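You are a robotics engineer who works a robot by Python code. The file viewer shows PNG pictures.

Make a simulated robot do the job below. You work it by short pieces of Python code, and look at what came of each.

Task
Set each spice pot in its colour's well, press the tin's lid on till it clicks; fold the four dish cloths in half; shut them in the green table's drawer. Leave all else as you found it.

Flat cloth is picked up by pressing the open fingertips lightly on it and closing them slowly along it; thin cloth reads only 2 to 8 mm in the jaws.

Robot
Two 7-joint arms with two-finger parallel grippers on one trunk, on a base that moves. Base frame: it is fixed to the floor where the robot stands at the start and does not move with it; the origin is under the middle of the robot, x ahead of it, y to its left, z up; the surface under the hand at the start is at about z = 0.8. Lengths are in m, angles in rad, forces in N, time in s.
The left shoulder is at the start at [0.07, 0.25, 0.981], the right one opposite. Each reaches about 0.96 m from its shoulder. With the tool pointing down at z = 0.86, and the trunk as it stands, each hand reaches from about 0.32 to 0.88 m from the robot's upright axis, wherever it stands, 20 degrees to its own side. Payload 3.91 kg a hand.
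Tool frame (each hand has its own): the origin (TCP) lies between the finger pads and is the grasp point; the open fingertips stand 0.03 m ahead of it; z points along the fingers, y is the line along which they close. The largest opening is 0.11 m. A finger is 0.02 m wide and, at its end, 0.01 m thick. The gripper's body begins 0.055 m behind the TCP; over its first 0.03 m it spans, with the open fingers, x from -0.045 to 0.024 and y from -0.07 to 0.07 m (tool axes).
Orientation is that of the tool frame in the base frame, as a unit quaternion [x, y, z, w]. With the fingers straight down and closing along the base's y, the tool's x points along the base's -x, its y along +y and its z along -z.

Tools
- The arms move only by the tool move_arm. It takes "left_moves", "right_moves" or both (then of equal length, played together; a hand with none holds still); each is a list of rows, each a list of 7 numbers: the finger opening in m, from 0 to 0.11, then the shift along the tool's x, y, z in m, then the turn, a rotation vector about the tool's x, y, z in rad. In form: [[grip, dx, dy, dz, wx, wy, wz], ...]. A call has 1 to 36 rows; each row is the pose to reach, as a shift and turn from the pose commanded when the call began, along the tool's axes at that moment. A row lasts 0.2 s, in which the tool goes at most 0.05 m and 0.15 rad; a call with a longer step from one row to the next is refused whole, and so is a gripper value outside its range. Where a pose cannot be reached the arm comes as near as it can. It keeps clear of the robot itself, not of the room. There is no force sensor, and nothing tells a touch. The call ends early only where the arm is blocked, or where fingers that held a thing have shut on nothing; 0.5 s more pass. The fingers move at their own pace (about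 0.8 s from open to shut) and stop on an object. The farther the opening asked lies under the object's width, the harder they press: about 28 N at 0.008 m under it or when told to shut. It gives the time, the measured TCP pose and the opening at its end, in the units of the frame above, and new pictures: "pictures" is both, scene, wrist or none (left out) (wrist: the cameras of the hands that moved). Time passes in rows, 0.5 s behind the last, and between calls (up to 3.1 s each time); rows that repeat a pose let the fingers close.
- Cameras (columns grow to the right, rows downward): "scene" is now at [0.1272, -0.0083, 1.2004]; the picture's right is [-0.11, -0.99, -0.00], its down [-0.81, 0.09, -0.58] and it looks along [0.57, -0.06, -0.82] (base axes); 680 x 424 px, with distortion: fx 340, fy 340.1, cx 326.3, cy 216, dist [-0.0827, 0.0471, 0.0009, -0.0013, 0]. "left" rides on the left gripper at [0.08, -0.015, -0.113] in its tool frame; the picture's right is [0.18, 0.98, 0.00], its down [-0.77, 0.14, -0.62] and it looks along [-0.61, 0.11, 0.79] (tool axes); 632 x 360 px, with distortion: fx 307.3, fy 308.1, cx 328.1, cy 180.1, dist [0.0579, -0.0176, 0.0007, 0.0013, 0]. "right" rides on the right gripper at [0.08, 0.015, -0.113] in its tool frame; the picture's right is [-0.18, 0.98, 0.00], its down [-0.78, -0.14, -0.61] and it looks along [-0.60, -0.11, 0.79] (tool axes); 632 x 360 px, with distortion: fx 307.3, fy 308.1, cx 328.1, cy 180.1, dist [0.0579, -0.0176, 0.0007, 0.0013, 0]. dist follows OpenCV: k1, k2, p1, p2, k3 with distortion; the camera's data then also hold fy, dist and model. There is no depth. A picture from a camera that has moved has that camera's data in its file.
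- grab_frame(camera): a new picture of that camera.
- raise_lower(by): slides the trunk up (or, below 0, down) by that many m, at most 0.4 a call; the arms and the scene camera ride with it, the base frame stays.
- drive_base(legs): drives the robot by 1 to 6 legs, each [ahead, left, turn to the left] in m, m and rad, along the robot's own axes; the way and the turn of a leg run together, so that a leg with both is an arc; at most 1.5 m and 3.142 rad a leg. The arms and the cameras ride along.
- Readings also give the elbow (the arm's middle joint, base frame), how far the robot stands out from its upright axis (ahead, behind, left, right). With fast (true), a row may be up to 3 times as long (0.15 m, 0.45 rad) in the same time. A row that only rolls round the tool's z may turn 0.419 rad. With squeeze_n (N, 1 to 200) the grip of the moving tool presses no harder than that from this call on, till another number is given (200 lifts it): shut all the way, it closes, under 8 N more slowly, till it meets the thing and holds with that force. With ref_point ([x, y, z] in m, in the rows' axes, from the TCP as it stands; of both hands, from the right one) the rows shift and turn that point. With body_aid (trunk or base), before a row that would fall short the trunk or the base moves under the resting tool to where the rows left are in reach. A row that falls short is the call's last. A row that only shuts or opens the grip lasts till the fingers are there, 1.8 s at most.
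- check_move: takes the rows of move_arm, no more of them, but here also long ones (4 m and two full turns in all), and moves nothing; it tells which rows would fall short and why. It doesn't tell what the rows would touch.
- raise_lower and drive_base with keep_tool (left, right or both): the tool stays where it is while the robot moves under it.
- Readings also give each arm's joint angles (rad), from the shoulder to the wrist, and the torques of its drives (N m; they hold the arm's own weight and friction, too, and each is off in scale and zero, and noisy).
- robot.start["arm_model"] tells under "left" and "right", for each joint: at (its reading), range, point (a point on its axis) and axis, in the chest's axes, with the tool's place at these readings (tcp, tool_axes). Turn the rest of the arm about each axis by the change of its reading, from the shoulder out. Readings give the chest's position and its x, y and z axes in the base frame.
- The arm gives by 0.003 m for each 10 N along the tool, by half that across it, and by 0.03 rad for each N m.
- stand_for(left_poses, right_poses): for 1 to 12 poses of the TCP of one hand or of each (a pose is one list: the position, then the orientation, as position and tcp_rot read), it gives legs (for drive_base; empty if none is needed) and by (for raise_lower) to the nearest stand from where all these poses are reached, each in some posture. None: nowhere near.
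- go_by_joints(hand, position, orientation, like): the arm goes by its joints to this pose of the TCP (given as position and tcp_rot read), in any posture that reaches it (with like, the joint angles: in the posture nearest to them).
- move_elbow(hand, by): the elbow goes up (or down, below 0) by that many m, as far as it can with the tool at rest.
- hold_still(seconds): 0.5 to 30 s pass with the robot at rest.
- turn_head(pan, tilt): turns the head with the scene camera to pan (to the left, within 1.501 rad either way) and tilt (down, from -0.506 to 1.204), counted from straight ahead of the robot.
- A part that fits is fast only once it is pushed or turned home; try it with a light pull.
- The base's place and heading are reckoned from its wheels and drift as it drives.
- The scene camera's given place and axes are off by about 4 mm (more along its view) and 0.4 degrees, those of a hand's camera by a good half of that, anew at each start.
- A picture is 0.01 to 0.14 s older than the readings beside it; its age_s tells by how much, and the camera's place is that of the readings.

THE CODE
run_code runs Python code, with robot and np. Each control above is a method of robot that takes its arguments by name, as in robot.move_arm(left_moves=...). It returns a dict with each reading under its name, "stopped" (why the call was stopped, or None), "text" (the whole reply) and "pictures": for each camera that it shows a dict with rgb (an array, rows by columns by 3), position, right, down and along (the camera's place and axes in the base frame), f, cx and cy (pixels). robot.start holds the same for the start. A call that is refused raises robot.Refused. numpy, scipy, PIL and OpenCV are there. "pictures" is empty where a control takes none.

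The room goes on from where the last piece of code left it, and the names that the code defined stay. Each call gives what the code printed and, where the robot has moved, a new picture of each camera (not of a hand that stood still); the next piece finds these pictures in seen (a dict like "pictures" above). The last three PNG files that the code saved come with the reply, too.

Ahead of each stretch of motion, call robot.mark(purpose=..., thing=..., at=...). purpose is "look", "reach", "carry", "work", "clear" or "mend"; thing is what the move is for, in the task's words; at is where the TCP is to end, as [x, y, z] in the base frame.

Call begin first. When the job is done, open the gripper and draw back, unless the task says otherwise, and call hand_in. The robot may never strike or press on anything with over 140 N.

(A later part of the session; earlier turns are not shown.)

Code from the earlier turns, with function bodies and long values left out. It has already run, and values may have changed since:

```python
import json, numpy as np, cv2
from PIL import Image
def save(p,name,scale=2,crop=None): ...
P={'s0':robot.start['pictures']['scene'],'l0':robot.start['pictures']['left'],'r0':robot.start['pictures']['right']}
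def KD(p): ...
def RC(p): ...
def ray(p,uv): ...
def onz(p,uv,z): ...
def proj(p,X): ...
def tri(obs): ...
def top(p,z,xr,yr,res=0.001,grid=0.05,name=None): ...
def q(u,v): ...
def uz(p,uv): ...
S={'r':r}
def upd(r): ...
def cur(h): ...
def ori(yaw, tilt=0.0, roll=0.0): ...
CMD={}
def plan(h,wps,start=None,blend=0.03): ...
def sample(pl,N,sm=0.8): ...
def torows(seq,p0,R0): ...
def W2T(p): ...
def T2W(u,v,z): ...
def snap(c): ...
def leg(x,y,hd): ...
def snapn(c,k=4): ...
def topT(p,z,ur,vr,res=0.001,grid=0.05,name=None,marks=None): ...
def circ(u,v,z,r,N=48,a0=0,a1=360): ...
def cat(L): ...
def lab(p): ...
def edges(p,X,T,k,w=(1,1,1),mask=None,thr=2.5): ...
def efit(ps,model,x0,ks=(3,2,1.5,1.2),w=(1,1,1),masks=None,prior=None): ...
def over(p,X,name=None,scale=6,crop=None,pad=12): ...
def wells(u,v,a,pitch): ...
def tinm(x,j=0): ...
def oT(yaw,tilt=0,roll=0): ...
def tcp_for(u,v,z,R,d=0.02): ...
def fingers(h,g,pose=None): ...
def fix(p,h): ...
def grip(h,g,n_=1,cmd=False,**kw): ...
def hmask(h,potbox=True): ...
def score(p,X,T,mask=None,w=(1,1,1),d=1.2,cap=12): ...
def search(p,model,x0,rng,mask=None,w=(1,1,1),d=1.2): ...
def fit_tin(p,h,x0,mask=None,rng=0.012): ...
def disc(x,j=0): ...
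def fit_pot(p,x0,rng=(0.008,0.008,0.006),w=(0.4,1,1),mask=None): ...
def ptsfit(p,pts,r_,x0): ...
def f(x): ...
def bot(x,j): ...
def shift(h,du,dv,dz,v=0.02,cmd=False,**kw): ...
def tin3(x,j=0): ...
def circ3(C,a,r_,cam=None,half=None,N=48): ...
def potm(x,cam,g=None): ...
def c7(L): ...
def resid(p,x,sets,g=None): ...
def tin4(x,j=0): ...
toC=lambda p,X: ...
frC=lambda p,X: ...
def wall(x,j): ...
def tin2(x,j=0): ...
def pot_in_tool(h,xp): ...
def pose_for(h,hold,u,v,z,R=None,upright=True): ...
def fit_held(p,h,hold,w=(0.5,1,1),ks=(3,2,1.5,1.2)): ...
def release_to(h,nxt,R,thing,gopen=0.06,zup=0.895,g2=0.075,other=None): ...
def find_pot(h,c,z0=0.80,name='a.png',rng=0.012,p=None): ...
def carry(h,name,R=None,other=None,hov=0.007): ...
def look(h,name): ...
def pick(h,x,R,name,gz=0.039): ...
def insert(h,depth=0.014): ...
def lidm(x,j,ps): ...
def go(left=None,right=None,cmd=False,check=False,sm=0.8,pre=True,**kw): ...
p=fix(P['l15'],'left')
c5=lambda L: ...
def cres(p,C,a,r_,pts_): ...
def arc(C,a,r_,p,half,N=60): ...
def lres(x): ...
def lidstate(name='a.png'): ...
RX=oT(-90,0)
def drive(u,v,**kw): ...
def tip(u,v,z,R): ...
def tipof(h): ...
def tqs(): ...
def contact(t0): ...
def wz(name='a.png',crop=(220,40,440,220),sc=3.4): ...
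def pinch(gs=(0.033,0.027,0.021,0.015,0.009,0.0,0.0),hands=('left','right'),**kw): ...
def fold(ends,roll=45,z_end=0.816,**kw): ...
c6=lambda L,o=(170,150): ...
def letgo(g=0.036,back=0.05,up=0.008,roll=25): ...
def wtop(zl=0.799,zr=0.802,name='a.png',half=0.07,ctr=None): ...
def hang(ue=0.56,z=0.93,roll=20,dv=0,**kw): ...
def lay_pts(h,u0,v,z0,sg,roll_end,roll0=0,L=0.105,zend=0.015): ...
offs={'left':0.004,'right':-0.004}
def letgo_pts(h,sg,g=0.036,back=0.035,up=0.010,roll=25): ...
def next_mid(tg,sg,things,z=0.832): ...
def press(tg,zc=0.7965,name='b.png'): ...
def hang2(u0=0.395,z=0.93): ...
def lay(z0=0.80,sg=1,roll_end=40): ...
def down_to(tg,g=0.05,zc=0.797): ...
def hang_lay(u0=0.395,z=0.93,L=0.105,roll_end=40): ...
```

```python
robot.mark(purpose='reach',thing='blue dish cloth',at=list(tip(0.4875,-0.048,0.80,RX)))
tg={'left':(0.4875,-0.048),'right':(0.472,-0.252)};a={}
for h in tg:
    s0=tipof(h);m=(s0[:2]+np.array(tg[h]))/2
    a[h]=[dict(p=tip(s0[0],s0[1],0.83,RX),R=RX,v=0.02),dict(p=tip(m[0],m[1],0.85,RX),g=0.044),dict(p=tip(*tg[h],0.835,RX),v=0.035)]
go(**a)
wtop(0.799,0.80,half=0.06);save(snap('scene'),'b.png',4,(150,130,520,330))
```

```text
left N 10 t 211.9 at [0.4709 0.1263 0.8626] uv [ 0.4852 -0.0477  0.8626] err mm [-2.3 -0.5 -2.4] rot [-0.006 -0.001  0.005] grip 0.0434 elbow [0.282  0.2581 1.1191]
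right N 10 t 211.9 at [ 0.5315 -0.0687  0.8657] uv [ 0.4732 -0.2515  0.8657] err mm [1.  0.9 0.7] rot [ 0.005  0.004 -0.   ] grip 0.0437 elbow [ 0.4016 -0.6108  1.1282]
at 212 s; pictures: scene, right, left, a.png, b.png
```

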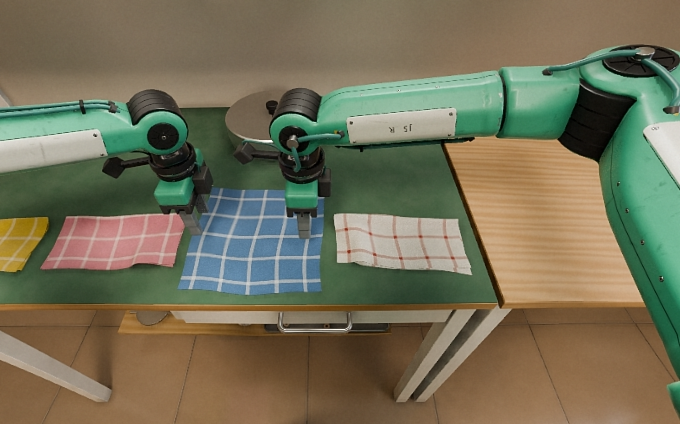

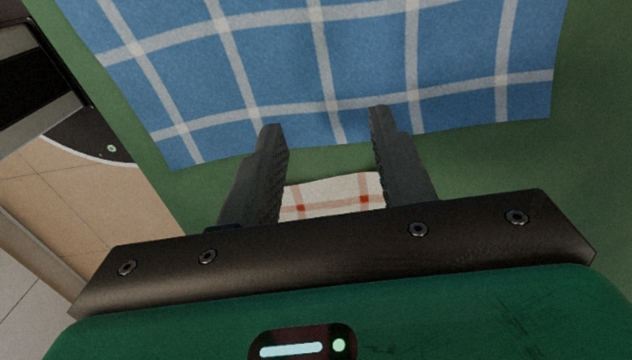

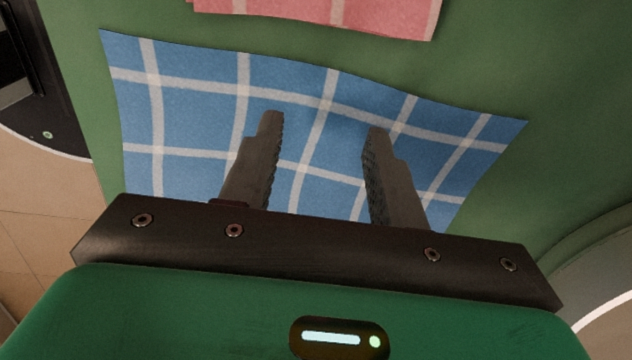

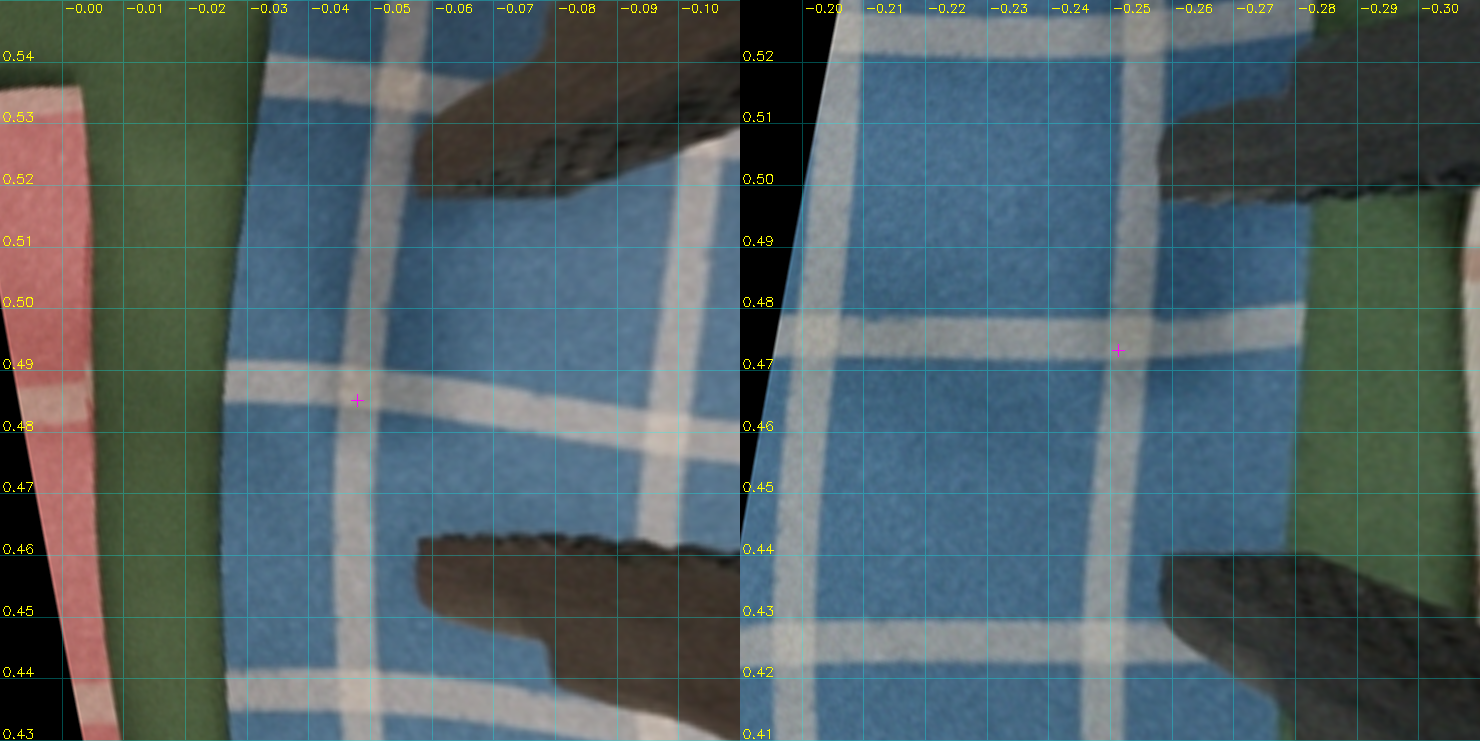

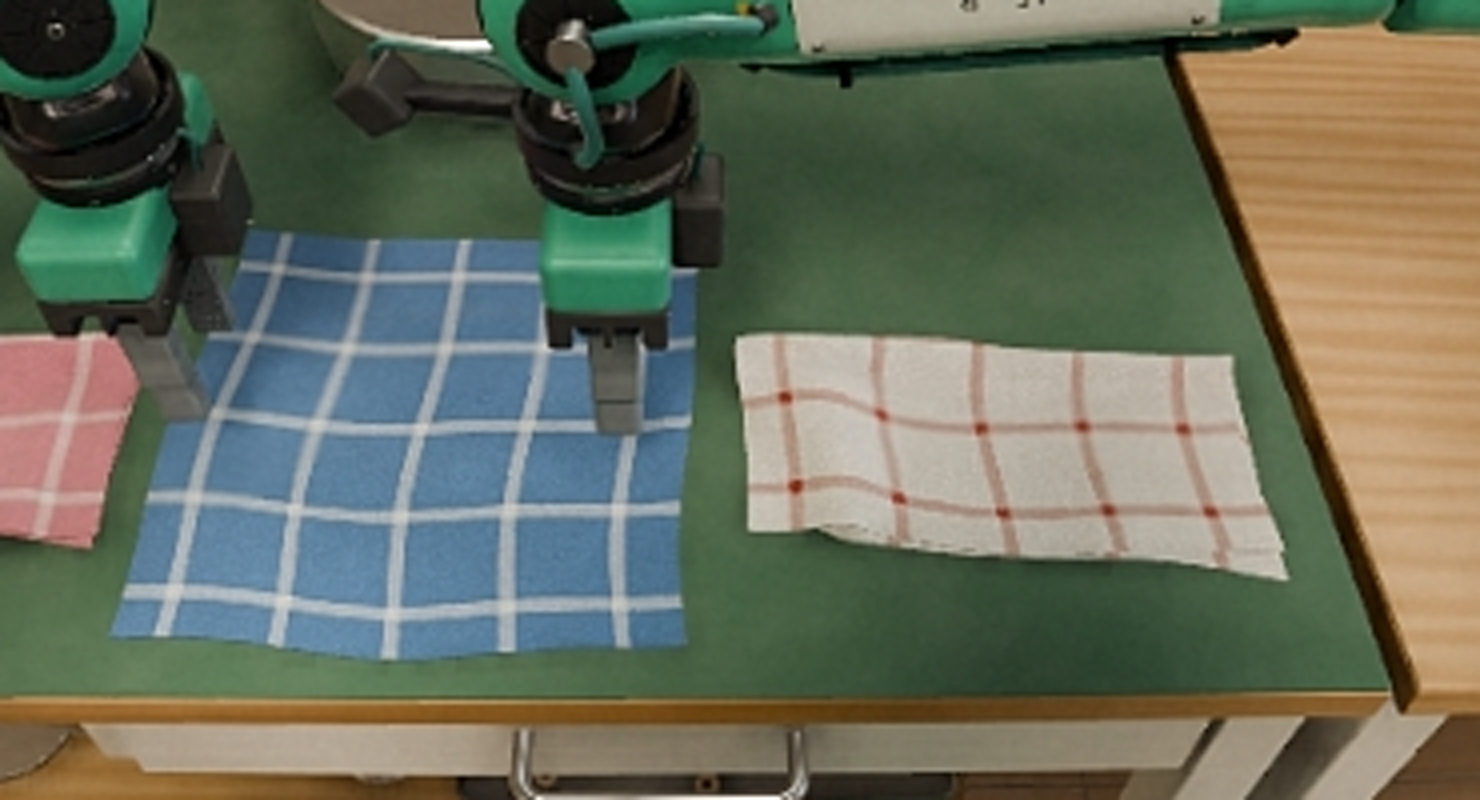

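```python
import inspect
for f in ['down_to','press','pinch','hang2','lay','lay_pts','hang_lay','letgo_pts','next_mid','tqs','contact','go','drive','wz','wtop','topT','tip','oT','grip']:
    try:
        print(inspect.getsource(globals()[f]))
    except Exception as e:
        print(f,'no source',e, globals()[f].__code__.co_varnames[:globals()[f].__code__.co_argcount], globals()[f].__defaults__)
print(tipof('left'),tipof('right'))
p=snap('scene'); save(p,'sc_now',2)
wz('wz_now')
```

```text
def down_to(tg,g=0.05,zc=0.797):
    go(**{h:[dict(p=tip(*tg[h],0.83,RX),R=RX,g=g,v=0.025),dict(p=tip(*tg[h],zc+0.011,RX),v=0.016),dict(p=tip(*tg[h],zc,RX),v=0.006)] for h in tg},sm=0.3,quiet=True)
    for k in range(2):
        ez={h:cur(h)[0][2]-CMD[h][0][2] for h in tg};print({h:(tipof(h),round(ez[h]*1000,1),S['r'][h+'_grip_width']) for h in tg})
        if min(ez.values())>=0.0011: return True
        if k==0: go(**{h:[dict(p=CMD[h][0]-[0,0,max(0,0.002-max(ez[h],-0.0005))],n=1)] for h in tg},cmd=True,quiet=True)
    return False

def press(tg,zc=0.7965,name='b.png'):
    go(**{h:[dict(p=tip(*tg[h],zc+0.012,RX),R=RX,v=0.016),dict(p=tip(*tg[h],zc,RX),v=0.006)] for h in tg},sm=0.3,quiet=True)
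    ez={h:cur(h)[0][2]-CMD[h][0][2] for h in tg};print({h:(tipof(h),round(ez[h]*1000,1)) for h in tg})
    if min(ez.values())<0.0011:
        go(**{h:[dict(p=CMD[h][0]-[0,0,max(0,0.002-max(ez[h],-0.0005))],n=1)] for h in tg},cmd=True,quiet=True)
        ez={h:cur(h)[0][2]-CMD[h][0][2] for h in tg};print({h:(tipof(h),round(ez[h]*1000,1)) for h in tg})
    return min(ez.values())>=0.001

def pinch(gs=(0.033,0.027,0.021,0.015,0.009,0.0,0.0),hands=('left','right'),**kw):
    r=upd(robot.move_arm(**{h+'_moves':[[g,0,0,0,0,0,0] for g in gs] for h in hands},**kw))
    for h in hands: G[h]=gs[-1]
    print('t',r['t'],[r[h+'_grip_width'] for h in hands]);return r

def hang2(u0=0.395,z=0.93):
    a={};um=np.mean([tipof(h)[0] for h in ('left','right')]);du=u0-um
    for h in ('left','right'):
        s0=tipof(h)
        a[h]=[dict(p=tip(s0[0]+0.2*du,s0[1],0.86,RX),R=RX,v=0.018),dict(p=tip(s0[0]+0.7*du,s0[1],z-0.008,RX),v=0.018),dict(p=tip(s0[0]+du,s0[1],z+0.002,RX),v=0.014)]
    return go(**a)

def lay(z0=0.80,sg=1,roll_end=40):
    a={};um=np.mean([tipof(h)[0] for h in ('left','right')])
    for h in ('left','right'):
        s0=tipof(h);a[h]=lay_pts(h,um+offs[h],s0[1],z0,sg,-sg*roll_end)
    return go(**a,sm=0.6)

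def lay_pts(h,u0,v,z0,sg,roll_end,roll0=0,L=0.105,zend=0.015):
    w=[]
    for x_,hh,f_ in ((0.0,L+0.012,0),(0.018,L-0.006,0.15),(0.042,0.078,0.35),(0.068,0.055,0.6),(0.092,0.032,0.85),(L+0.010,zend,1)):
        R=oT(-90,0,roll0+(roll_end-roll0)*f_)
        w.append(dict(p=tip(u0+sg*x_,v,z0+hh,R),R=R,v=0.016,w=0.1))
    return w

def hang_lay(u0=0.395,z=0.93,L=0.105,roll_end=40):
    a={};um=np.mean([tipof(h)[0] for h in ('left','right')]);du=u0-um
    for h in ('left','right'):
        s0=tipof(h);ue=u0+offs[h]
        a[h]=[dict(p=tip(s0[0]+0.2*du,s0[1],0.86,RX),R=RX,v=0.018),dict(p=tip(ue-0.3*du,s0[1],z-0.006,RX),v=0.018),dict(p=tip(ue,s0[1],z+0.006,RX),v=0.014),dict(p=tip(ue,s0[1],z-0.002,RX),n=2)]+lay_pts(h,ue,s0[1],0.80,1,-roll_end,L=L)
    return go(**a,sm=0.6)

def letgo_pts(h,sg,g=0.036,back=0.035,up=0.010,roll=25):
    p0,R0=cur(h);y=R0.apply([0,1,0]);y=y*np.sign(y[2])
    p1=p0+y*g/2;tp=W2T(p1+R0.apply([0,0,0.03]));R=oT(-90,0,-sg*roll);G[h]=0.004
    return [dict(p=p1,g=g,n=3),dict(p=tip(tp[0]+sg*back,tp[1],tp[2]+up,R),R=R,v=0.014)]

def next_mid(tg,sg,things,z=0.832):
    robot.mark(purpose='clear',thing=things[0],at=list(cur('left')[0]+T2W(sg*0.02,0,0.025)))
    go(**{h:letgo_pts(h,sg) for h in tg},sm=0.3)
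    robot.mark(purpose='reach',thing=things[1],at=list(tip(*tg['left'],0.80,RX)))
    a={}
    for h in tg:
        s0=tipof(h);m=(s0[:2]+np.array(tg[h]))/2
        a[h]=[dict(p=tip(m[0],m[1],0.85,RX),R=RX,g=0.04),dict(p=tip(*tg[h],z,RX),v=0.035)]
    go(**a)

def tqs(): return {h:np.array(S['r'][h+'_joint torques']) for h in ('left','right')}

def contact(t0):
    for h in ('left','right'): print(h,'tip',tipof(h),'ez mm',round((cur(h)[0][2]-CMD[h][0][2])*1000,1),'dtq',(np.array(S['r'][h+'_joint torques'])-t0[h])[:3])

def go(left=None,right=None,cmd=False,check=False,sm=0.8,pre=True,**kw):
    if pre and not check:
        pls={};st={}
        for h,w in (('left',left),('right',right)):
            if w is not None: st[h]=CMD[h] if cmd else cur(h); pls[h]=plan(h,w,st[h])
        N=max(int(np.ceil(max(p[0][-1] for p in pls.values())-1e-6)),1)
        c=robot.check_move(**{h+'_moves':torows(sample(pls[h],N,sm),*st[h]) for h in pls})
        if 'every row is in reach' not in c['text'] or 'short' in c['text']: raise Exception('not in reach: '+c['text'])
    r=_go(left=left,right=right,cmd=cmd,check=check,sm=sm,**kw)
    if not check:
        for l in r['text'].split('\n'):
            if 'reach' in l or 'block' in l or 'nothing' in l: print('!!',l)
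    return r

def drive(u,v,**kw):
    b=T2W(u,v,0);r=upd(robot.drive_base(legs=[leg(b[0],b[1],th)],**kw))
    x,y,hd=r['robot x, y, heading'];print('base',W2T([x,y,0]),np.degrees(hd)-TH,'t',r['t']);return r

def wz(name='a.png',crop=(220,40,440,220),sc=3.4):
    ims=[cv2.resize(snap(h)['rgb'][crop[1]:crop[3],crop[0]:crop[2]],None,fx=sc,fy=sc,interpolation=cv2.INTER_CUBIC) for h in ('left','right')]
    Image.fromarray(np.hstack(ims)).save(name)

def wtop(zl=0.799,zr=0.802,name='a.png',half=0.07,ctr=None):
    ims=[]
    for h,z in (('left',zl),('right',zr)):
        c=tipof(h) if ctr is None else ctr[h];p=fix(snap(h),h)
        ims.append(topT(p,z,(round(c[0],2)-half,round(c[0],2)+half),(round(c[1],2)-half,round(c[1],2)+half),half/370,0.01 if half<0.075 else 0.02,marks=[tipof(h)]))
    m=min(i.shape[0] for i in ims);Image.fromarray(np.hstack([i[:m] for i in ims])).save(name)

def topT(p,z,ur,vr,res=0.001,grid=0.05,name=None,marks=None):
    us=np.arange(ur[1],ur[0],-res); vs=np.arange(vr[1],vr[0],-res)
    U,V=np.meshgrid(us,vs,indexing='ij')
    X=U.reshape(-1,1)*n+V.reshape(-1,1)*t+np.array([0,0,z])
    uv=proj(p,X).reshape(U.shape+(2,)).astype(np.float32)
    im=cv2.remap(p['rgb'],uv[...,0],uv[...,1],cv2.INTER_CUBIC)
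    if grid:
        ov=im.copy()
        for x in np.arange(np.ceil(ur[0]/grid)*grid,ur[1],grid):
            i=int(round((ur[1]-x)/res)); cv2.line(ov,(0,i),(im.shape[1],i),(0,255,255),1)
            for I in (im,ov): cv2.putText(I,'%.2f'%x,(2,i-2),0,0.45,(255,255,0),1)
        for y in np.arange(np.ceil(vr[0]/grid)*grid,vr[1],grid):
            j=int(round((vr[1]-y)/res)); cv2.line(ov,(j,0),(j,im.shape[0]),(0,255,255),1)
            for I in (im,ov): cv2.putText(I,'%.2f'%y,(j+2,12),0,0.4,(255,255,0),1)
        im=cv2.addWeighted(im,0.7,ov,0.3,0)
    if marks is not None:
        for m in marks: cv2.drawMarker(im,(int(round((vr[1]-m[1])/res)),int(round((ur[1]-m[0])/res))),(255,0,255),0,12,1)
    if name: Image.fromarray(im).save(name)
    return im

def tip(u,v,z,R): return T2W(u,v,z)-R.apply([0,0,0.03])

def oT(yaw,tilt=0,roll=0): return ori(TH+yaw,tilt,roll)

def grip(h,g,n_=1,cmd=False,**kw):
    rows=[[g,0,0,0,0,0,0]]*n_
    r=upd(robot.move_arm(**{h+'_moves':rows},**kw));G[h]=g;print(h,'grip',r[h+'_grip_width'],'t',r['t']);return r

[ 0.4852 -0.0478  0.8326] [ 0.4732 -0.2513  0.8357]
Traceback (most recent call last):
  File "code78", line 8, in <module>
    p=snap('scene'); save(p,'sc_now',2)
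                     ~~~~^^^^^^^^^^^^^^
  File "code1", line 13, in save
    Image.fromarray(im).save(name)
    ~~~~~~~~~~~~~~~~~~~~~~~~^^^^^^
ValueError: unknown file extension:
at 212 s; pictures: none, as the robot has not moved
```

```python
p=snap('scene'); save(p,'sc_now.png',2)
wtop(0.799,0.799,'b.png',half=0.14)
topT(p,0.799,(0.3,0.7),(-0.6,0.3),0.0008,0.05,'c.png')
```

```text
at 212 s; pictures: sc_now.png, b.png, c.png
```

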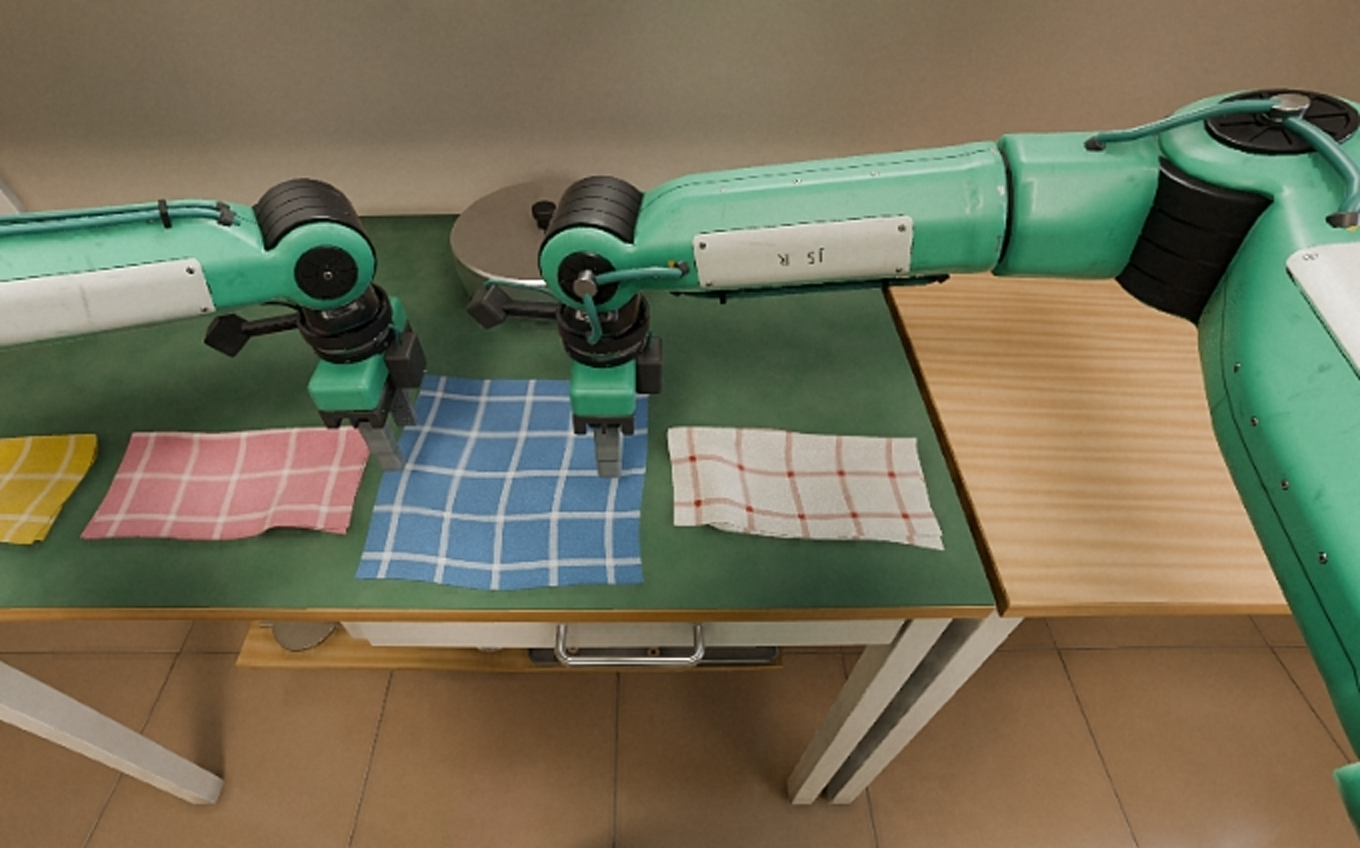

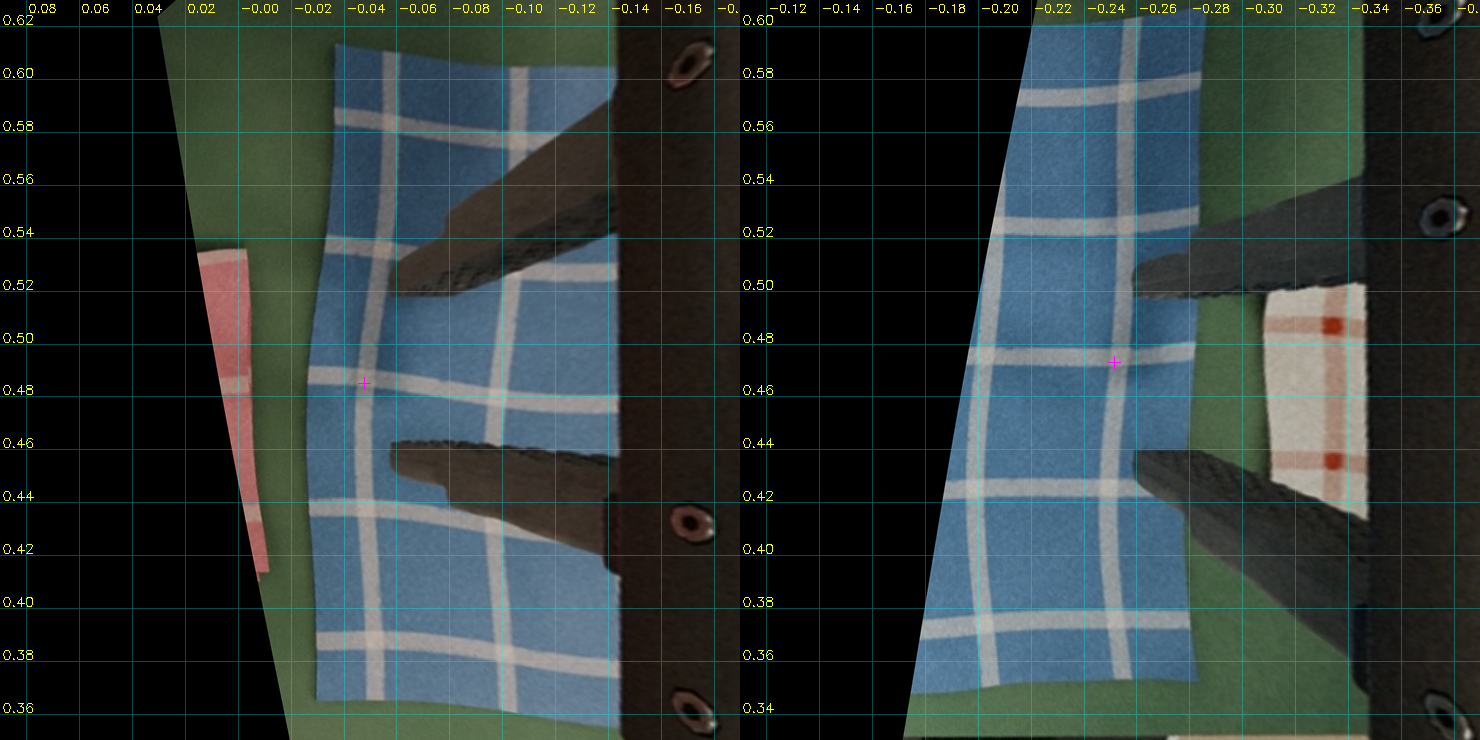

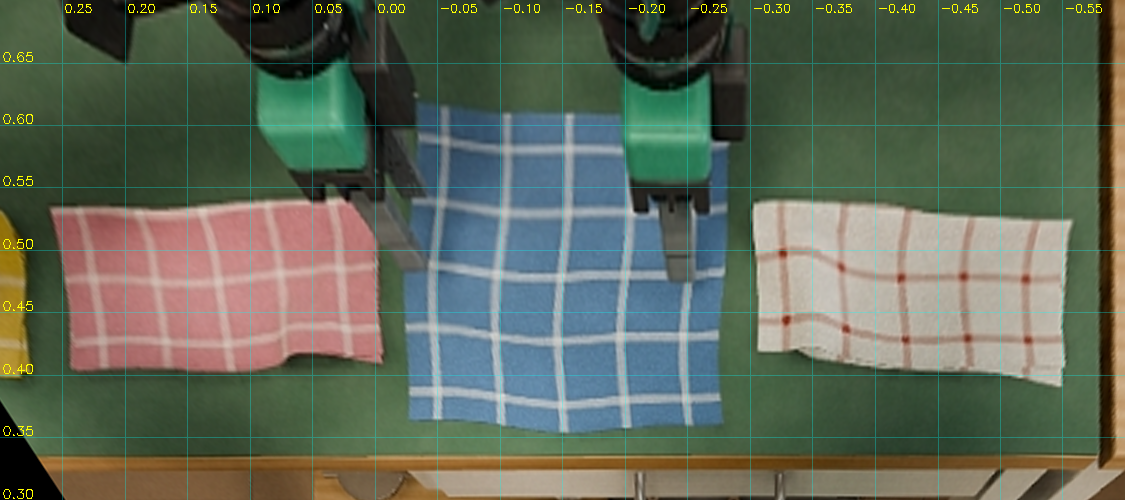

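```python
tg={'left':(0.4895,-0.050),'right':(0.478,-0.252)}
robot.mark(purpose='reach',thing='blue dish cloth',at=list(tip(*tg['left'],0.797,RX)))
ok=press(tg,0.7968)
print(ok,[S['r'][h+'_grip_width'] for h in tg])
if ok:
    robot.mark(purpose='work',thing='blue dish cloth',at=list(cur('left')[0]))
    pinch((0.038,0.032,0.026,0.020,0.015))
wz('a.png')
wtop(0.799,0.799,'b.png',half=0.14)
```

```text
{'left': (array([ 0.4896, -0.0504,  0.799 ]), np.float64(2.2)), 'right': (array([ 0.4771, -0.2526,  0.7987]), np.float64(1.9))}
True [0.0437, 0.0437]
t 215.1 [0.015, 0.0147]
at 215 s; pictures: scene, right, left, a.png, b.png
```

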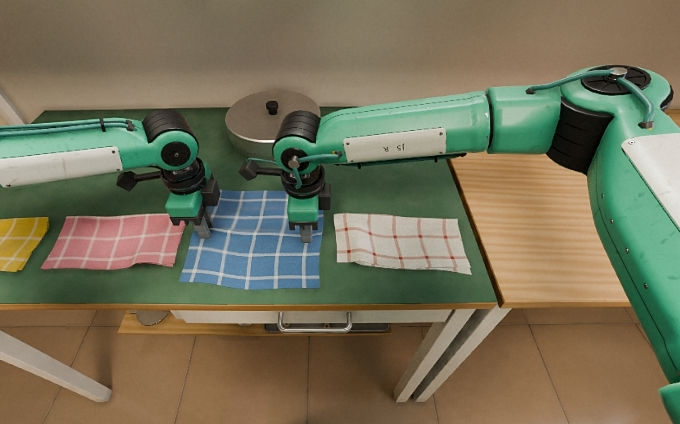

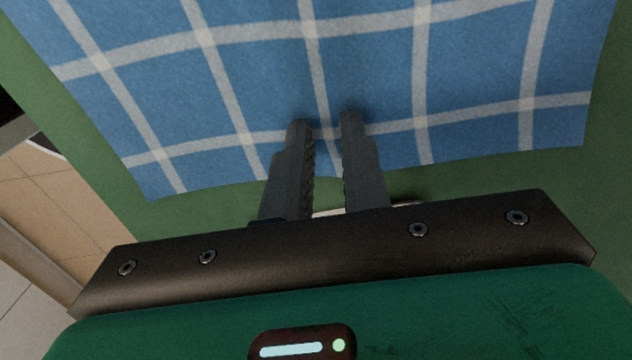

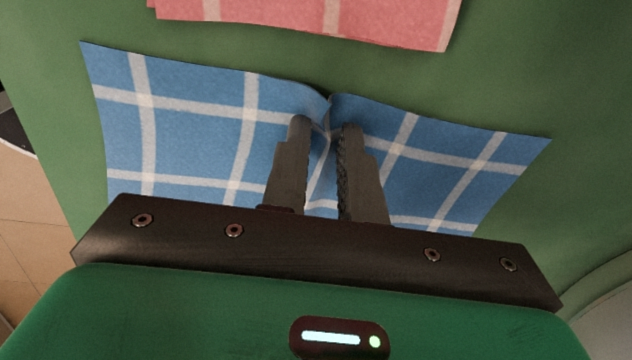

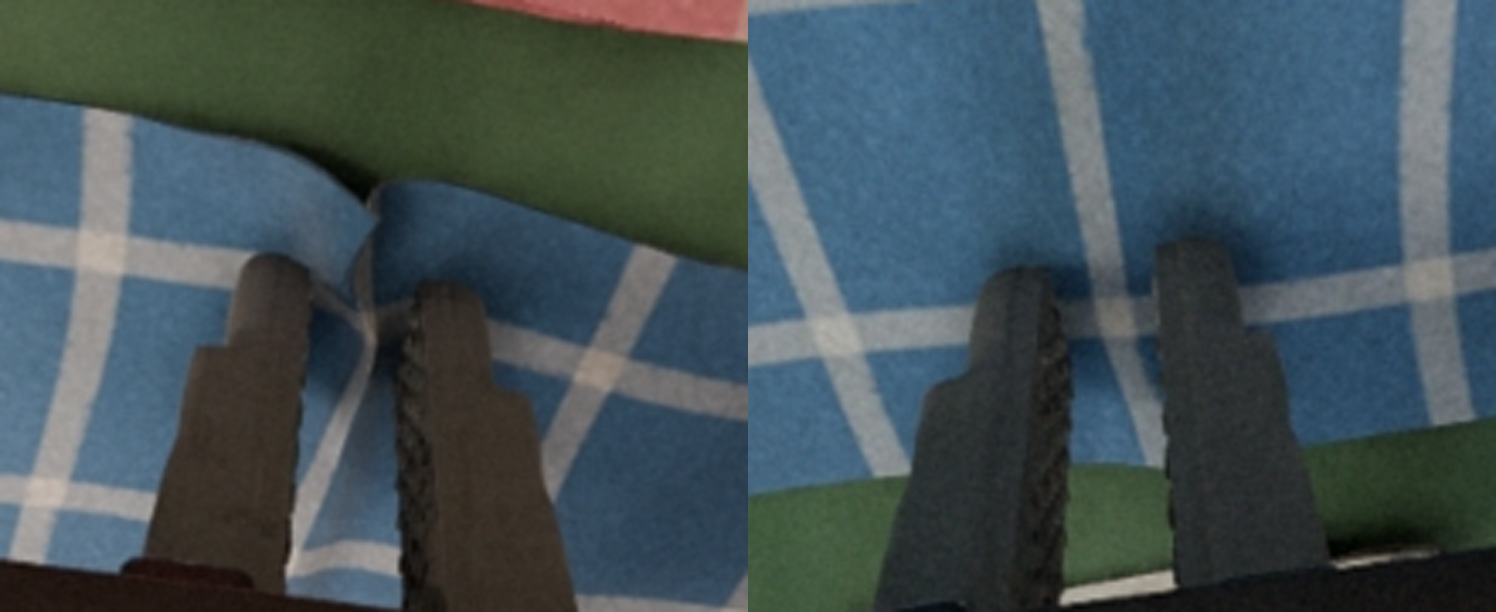

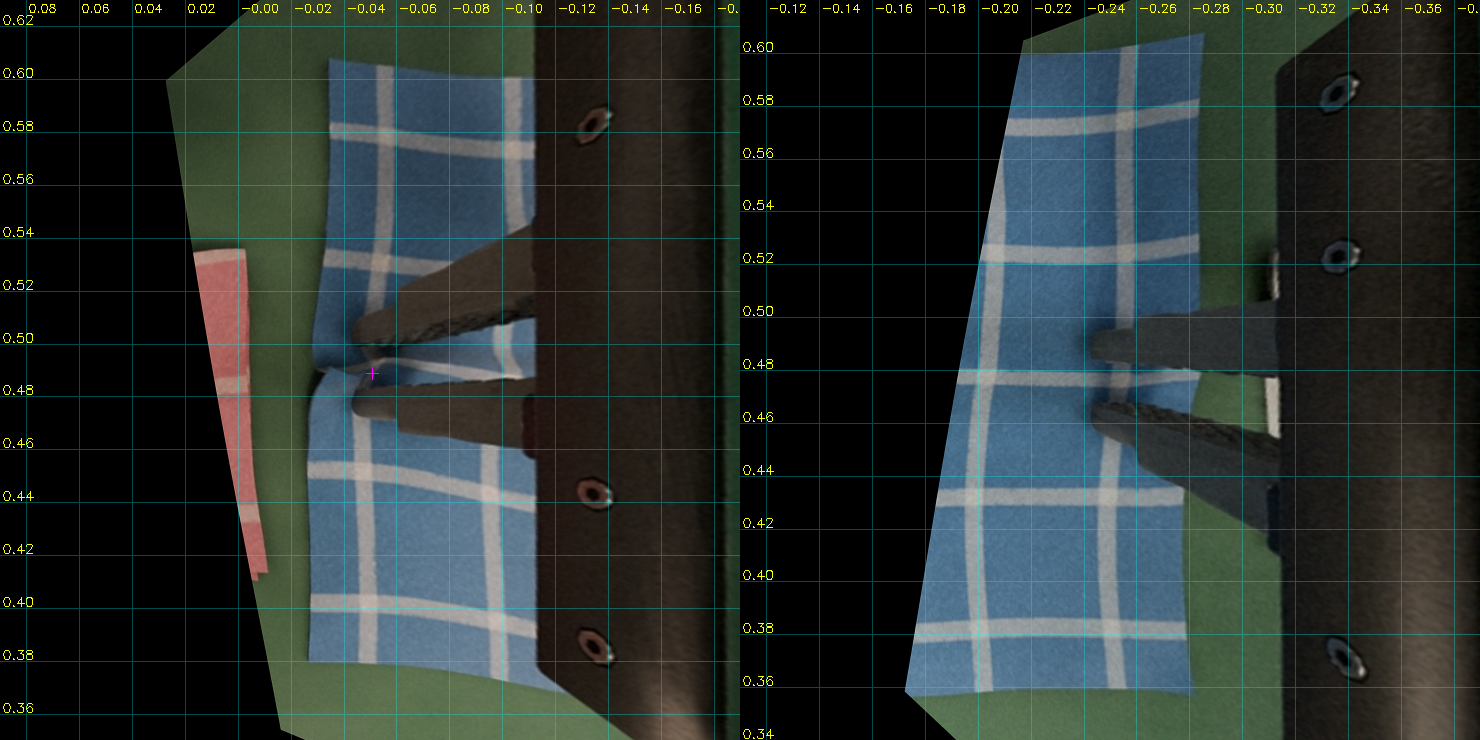

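```python
print({h:(tipof(h),(cur(h)[0][2]-CMD[h][0][2])*1000) for h in tg})
robot.mark(purpose='mend',thing='blue dish cloth',at=list(tip(0.481,-0.252,0.796,RX)))
go(left=[dict(p=CMD['left'][0],g=0.009,n=2),dict(p=CMD['left'][0],g=0.0,n=2)],
   right=[dict(p=tip(0.479,-0.252,0.806,RX),R=RX,g=0.016,n=2),dict(p=tip(0.481,-0.252,0.806,RX),g=0.046,n=3),dict(p=tip(0.481,-0.252,0.7958,RX),n=3)],cmd=True,sm=0.1)
print({h:(tipof(h),(cur(h)[0][2]-CMD[h][0][2])*1000,S['r'][h+'_grip_width']) for h in tg})
robot.mark(purpose='work',thing='blue dish cloth',at=list(cur('right')[0]))
pinch((0.042,0.038,0.034,0.030,0.026,0.022,0.018),hands=('right',))
wz('a.png')
wtop(0.799,0.799,'b.png',half=0.14)
```

```text
{'left': (array([ 0.489 , -0.0506,  0.7989]), np.float64(2.0999999999997687)), 'right': (array([ 0.4766, -0.2528,  0.7987]), np.float64(1.8999999999997907))}
left N 8 t 217.9 at [0.4766 0.1252 0.8287] uv [ 0.4902 -0.0507  0.8287] err mm [ 0.9 -0.4  1.9] rot [ 0.001  0.004 -0.   ] grip 0.0024 elbow [0.291  0.2505 1.106 ]
right N 8 t 217.9 at [ 0.5386 -0.0669  0.8288] uv [ 0.4805 -0.2523  0.8288] err mm [-0.3 -0.5  3. ] rot [-0.004  0.001 -0.   ] grip 0.0462 elbow [ 0.4034 -0.6057  1.1049]
{'left': (array([ 0.49  , -0.0506,  0.7987]), np.float64(1.8999999999996797), 0.0024), 'right': (array([ 0.4805, -0.2524,  0.7988]), np.float64(3.0000000000000027), 0.0462)}
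t 220.9 [0.0182]
at 221 s; pictures: scene, right, left, a.png, b.png
```

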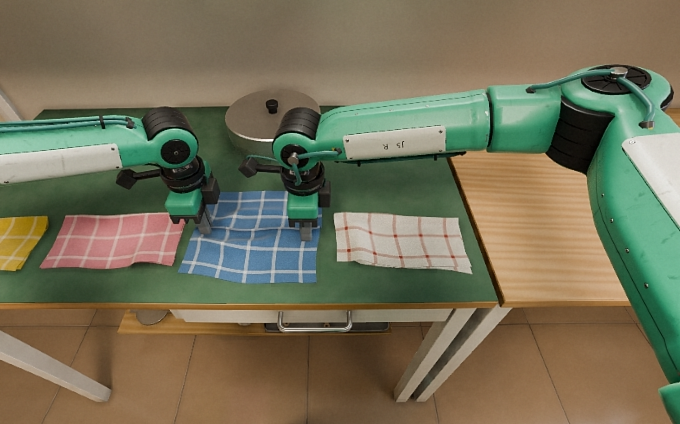

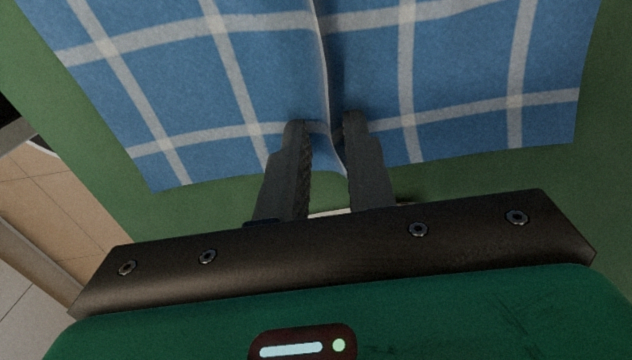

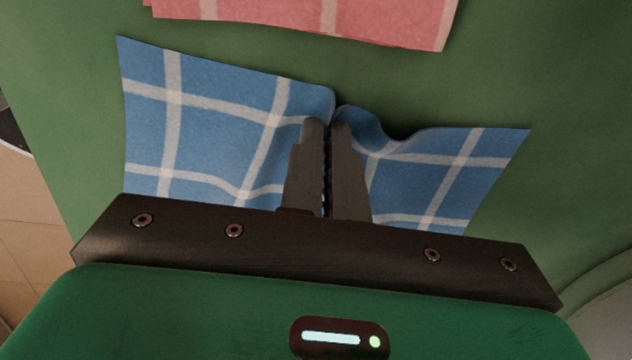

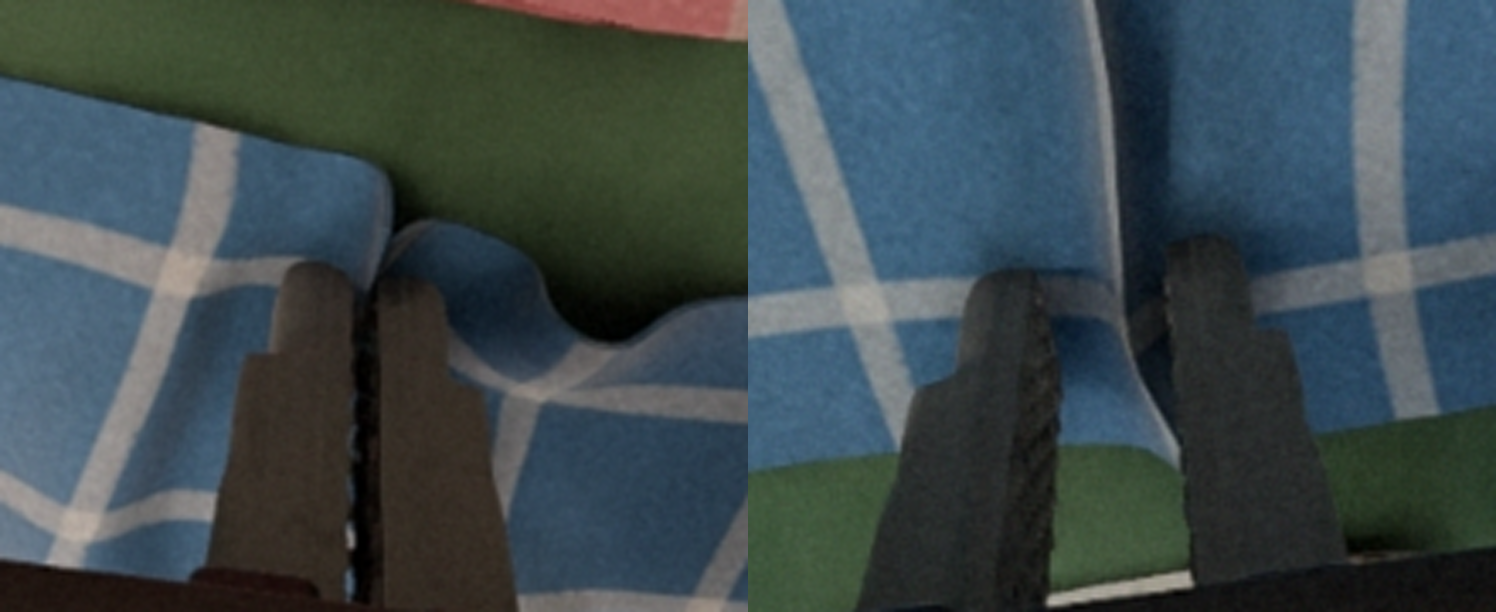

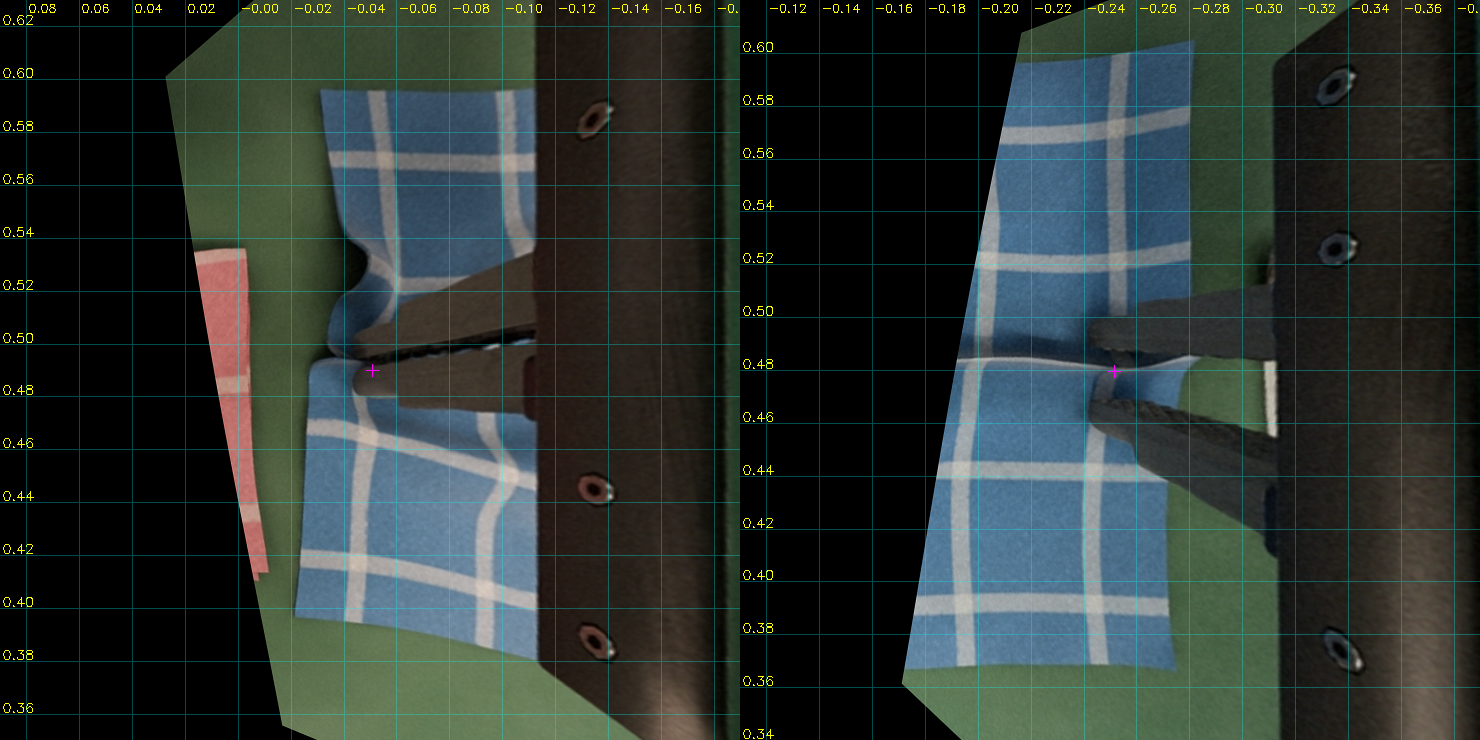

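```python
r=pinch((0.013,0.008,0.0,0.0),hands=('right',))
w=[r[h+'_grip_width'] for h in tg];print(w)
if min(w)>0.0015:
    robot.mark(purpose='work',thing='blue dish cloth',at=list(tip(0.514,-0.05,0.815,oT(-90,0,-40))))
    hang_lay()
p=snap('scene');topT(p,0.799,(0.3,0.7),(-0.6,0.3),0.0008,0.05,'c.png')
wtop(0.80,0.80,'b.png',half=0.14)
```

```text
t 227.1 [0.0024]
[0.0024, 0.0024]
left N 24 t 233.1 at [0.5166 0.1401 0.8366] uv [ 0.5328 -0.0508  0.8366] err mm [-0.4 -0.3 -1.4] rot [ 0.001 -0.004  0.003] grip 0.0024 elbow [0.3615 0.1598 1.0819]
right N 24 t 233.1 at [ 0.5813 -0.0512  0.834 ] uv [ 0.526  -0.2527  0.834 ] err mm [ 1.  -0.6 -4. ] rot [ 0.004 -0.001 -0.004] grip 0.0024 elbow [ 0.4079 -0.5341  1.0439]
at 233 s; pictures: scene, right, left, c.png, b.png
```

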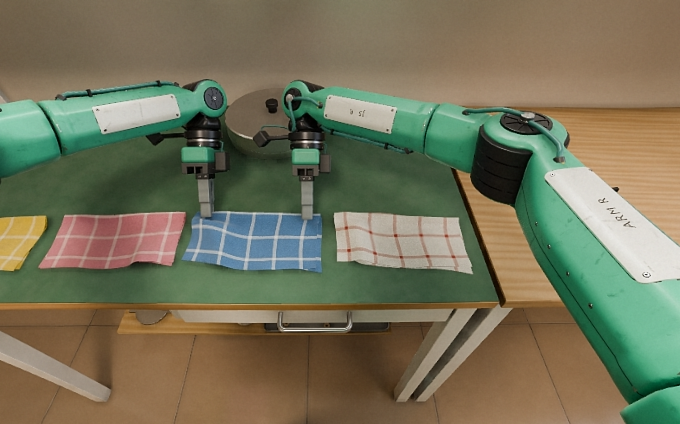

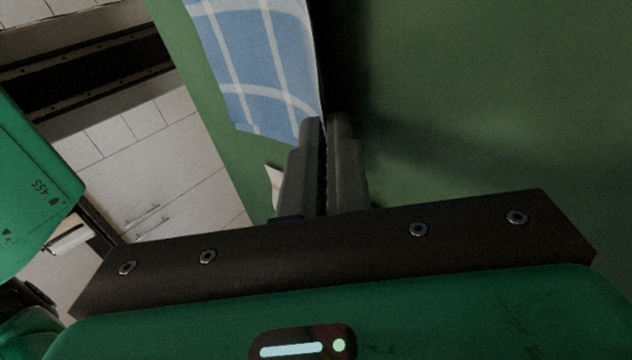

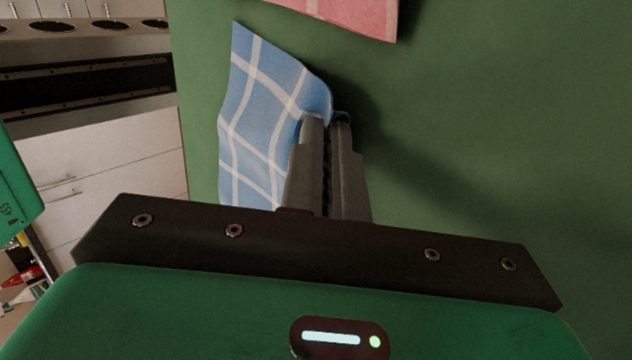

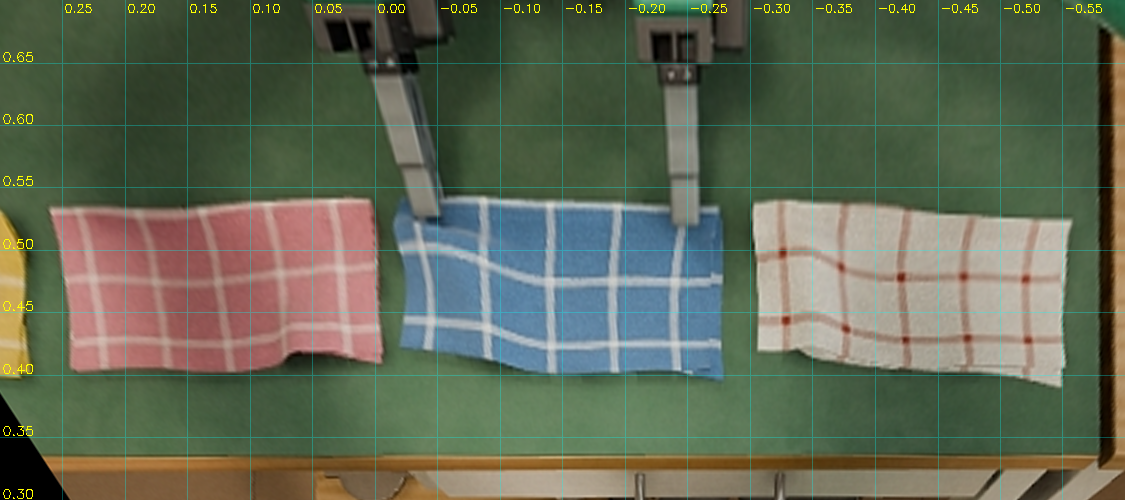

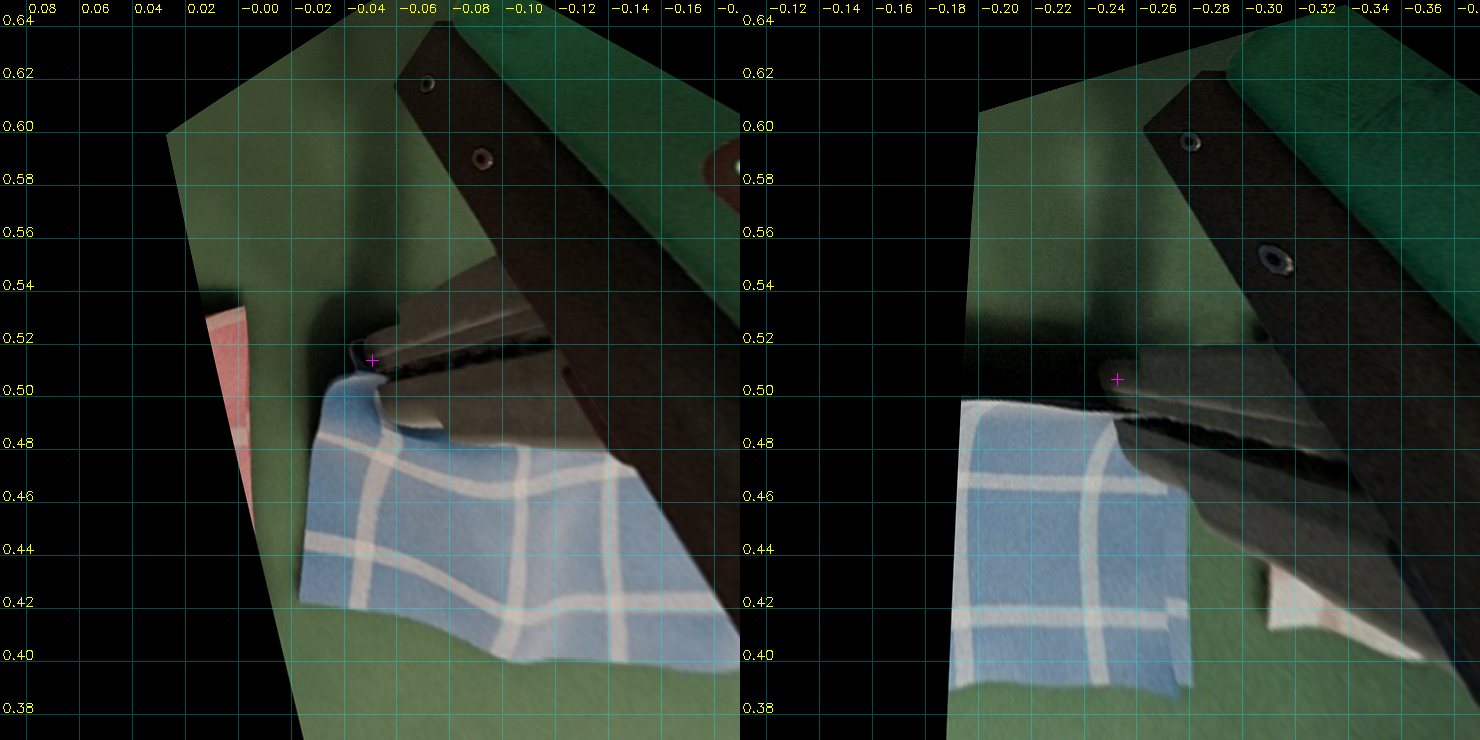

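```python
P['wl_back']=fix(snap('left'),'left');P['wr_back']=fix(snap('right'),'right')
robot.mark(purpose='clear',thing='blue dish cloth',at=list(tip(0.54,-0.05,0.86,RX)))
a={}
for h in ('left','right'):
    s0=tipof(h);a[h]=letgo_pts(h,1)+[dict(p=tip(0.54,s0[1],0.865,RX),R=RX,v=0.02)]
go(**a,sm=0.3)
P['s_b0']=snap('scene');topT(P['s_b0'],0.799,(0.3,0.7),(-0.6,0.3),0.0008,0.05,'c.png')
wtop(0.80,0.80,'b.png',half=0.14,ctr={'left':(0.47,-0.05),'right':(0.47,-0.25)})
Image.fromarray(np.hstack([cv2.resize(P[k]['rgb'][:,:320],None,fx=2.3,fy=2.3,interpolation=cv2.INTER_CUBIC) for k in ('wl_back','wr_back')])).save('a.png')
print(S['r']['text'])
```

```text
left N 9 t 235.5 at [0.5238 0.1428 0.8951] uv [ 0.5405 -0.0509  0.8951] err mm [0.5 0.2 0.1] rot [-0.002  0.001 -0.005] grip 0.0357 elbow [0.305  0.2334 1.1371]
right N 9 t 235.5 at [ 0.595  -0.0467  0.8962] uv [ 0.5404 -0.2533  0.8962] err mm [ 0.7 -0.6  1.2] rot [0.003 0.001 0.008] grip 0.0353 elbow [ 0.4024 -0.5969  1.1391]
t: 235.5
left_position: [0.5238, 0.1428, 0.8951]
left_tcp_rot: [0.571, 0.821, -0.001, 0.0]
left_grip_width: 0.0357
left_joint angles: [1.738, 0.792, -1.812, 1.752, 1.665, -1.429, -0.632]
left_joint torques: [30.86, -1.61, 8.83, -1.55, 0.11, 0.02, 0.13]
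left_elbow: [0.2032, 0.3259, 1.1371]
right_position: [0.595, -0.0467, 0.8962]
right_tcp_rot: [0.566, 0.825, 0.001, -0.001]
right_grip_width: 0.0353
right_joint angles: [1.696, 0.197, -1.752, 1.477, -1.435, 1.422, -0.325]
right_joint torques: [29.44, 0.35, 6.98, -2.44, 0.07, -0.09, -0.03]
right_elbow: [0.5869, -0.4169, 1.1391]
left joints allow a turn about the tool's z of: [2.269, -3.665]
right joints allow a turn about the tool's z of: [3.316, -2.618]
trunk travel left (down, up): [-0.529, 0.411]
robot x, y, heading: [0.0451, -0.2943, 0.353]
stands out: [0.66, 0.29, 0.6, 0.38]
chest position: [0.0492, -0.2858, 1.0923]
chest axes: [[0.9377, 0.3475, -0.0041], [-0.3475, 0.9377, -0.001], [0.0035, 0.0024, 1.0]]
head pan, tilt: [0.002, 0.85]
at 236 s; pictures: scene, right, left, c.png, b.png, a.png
```

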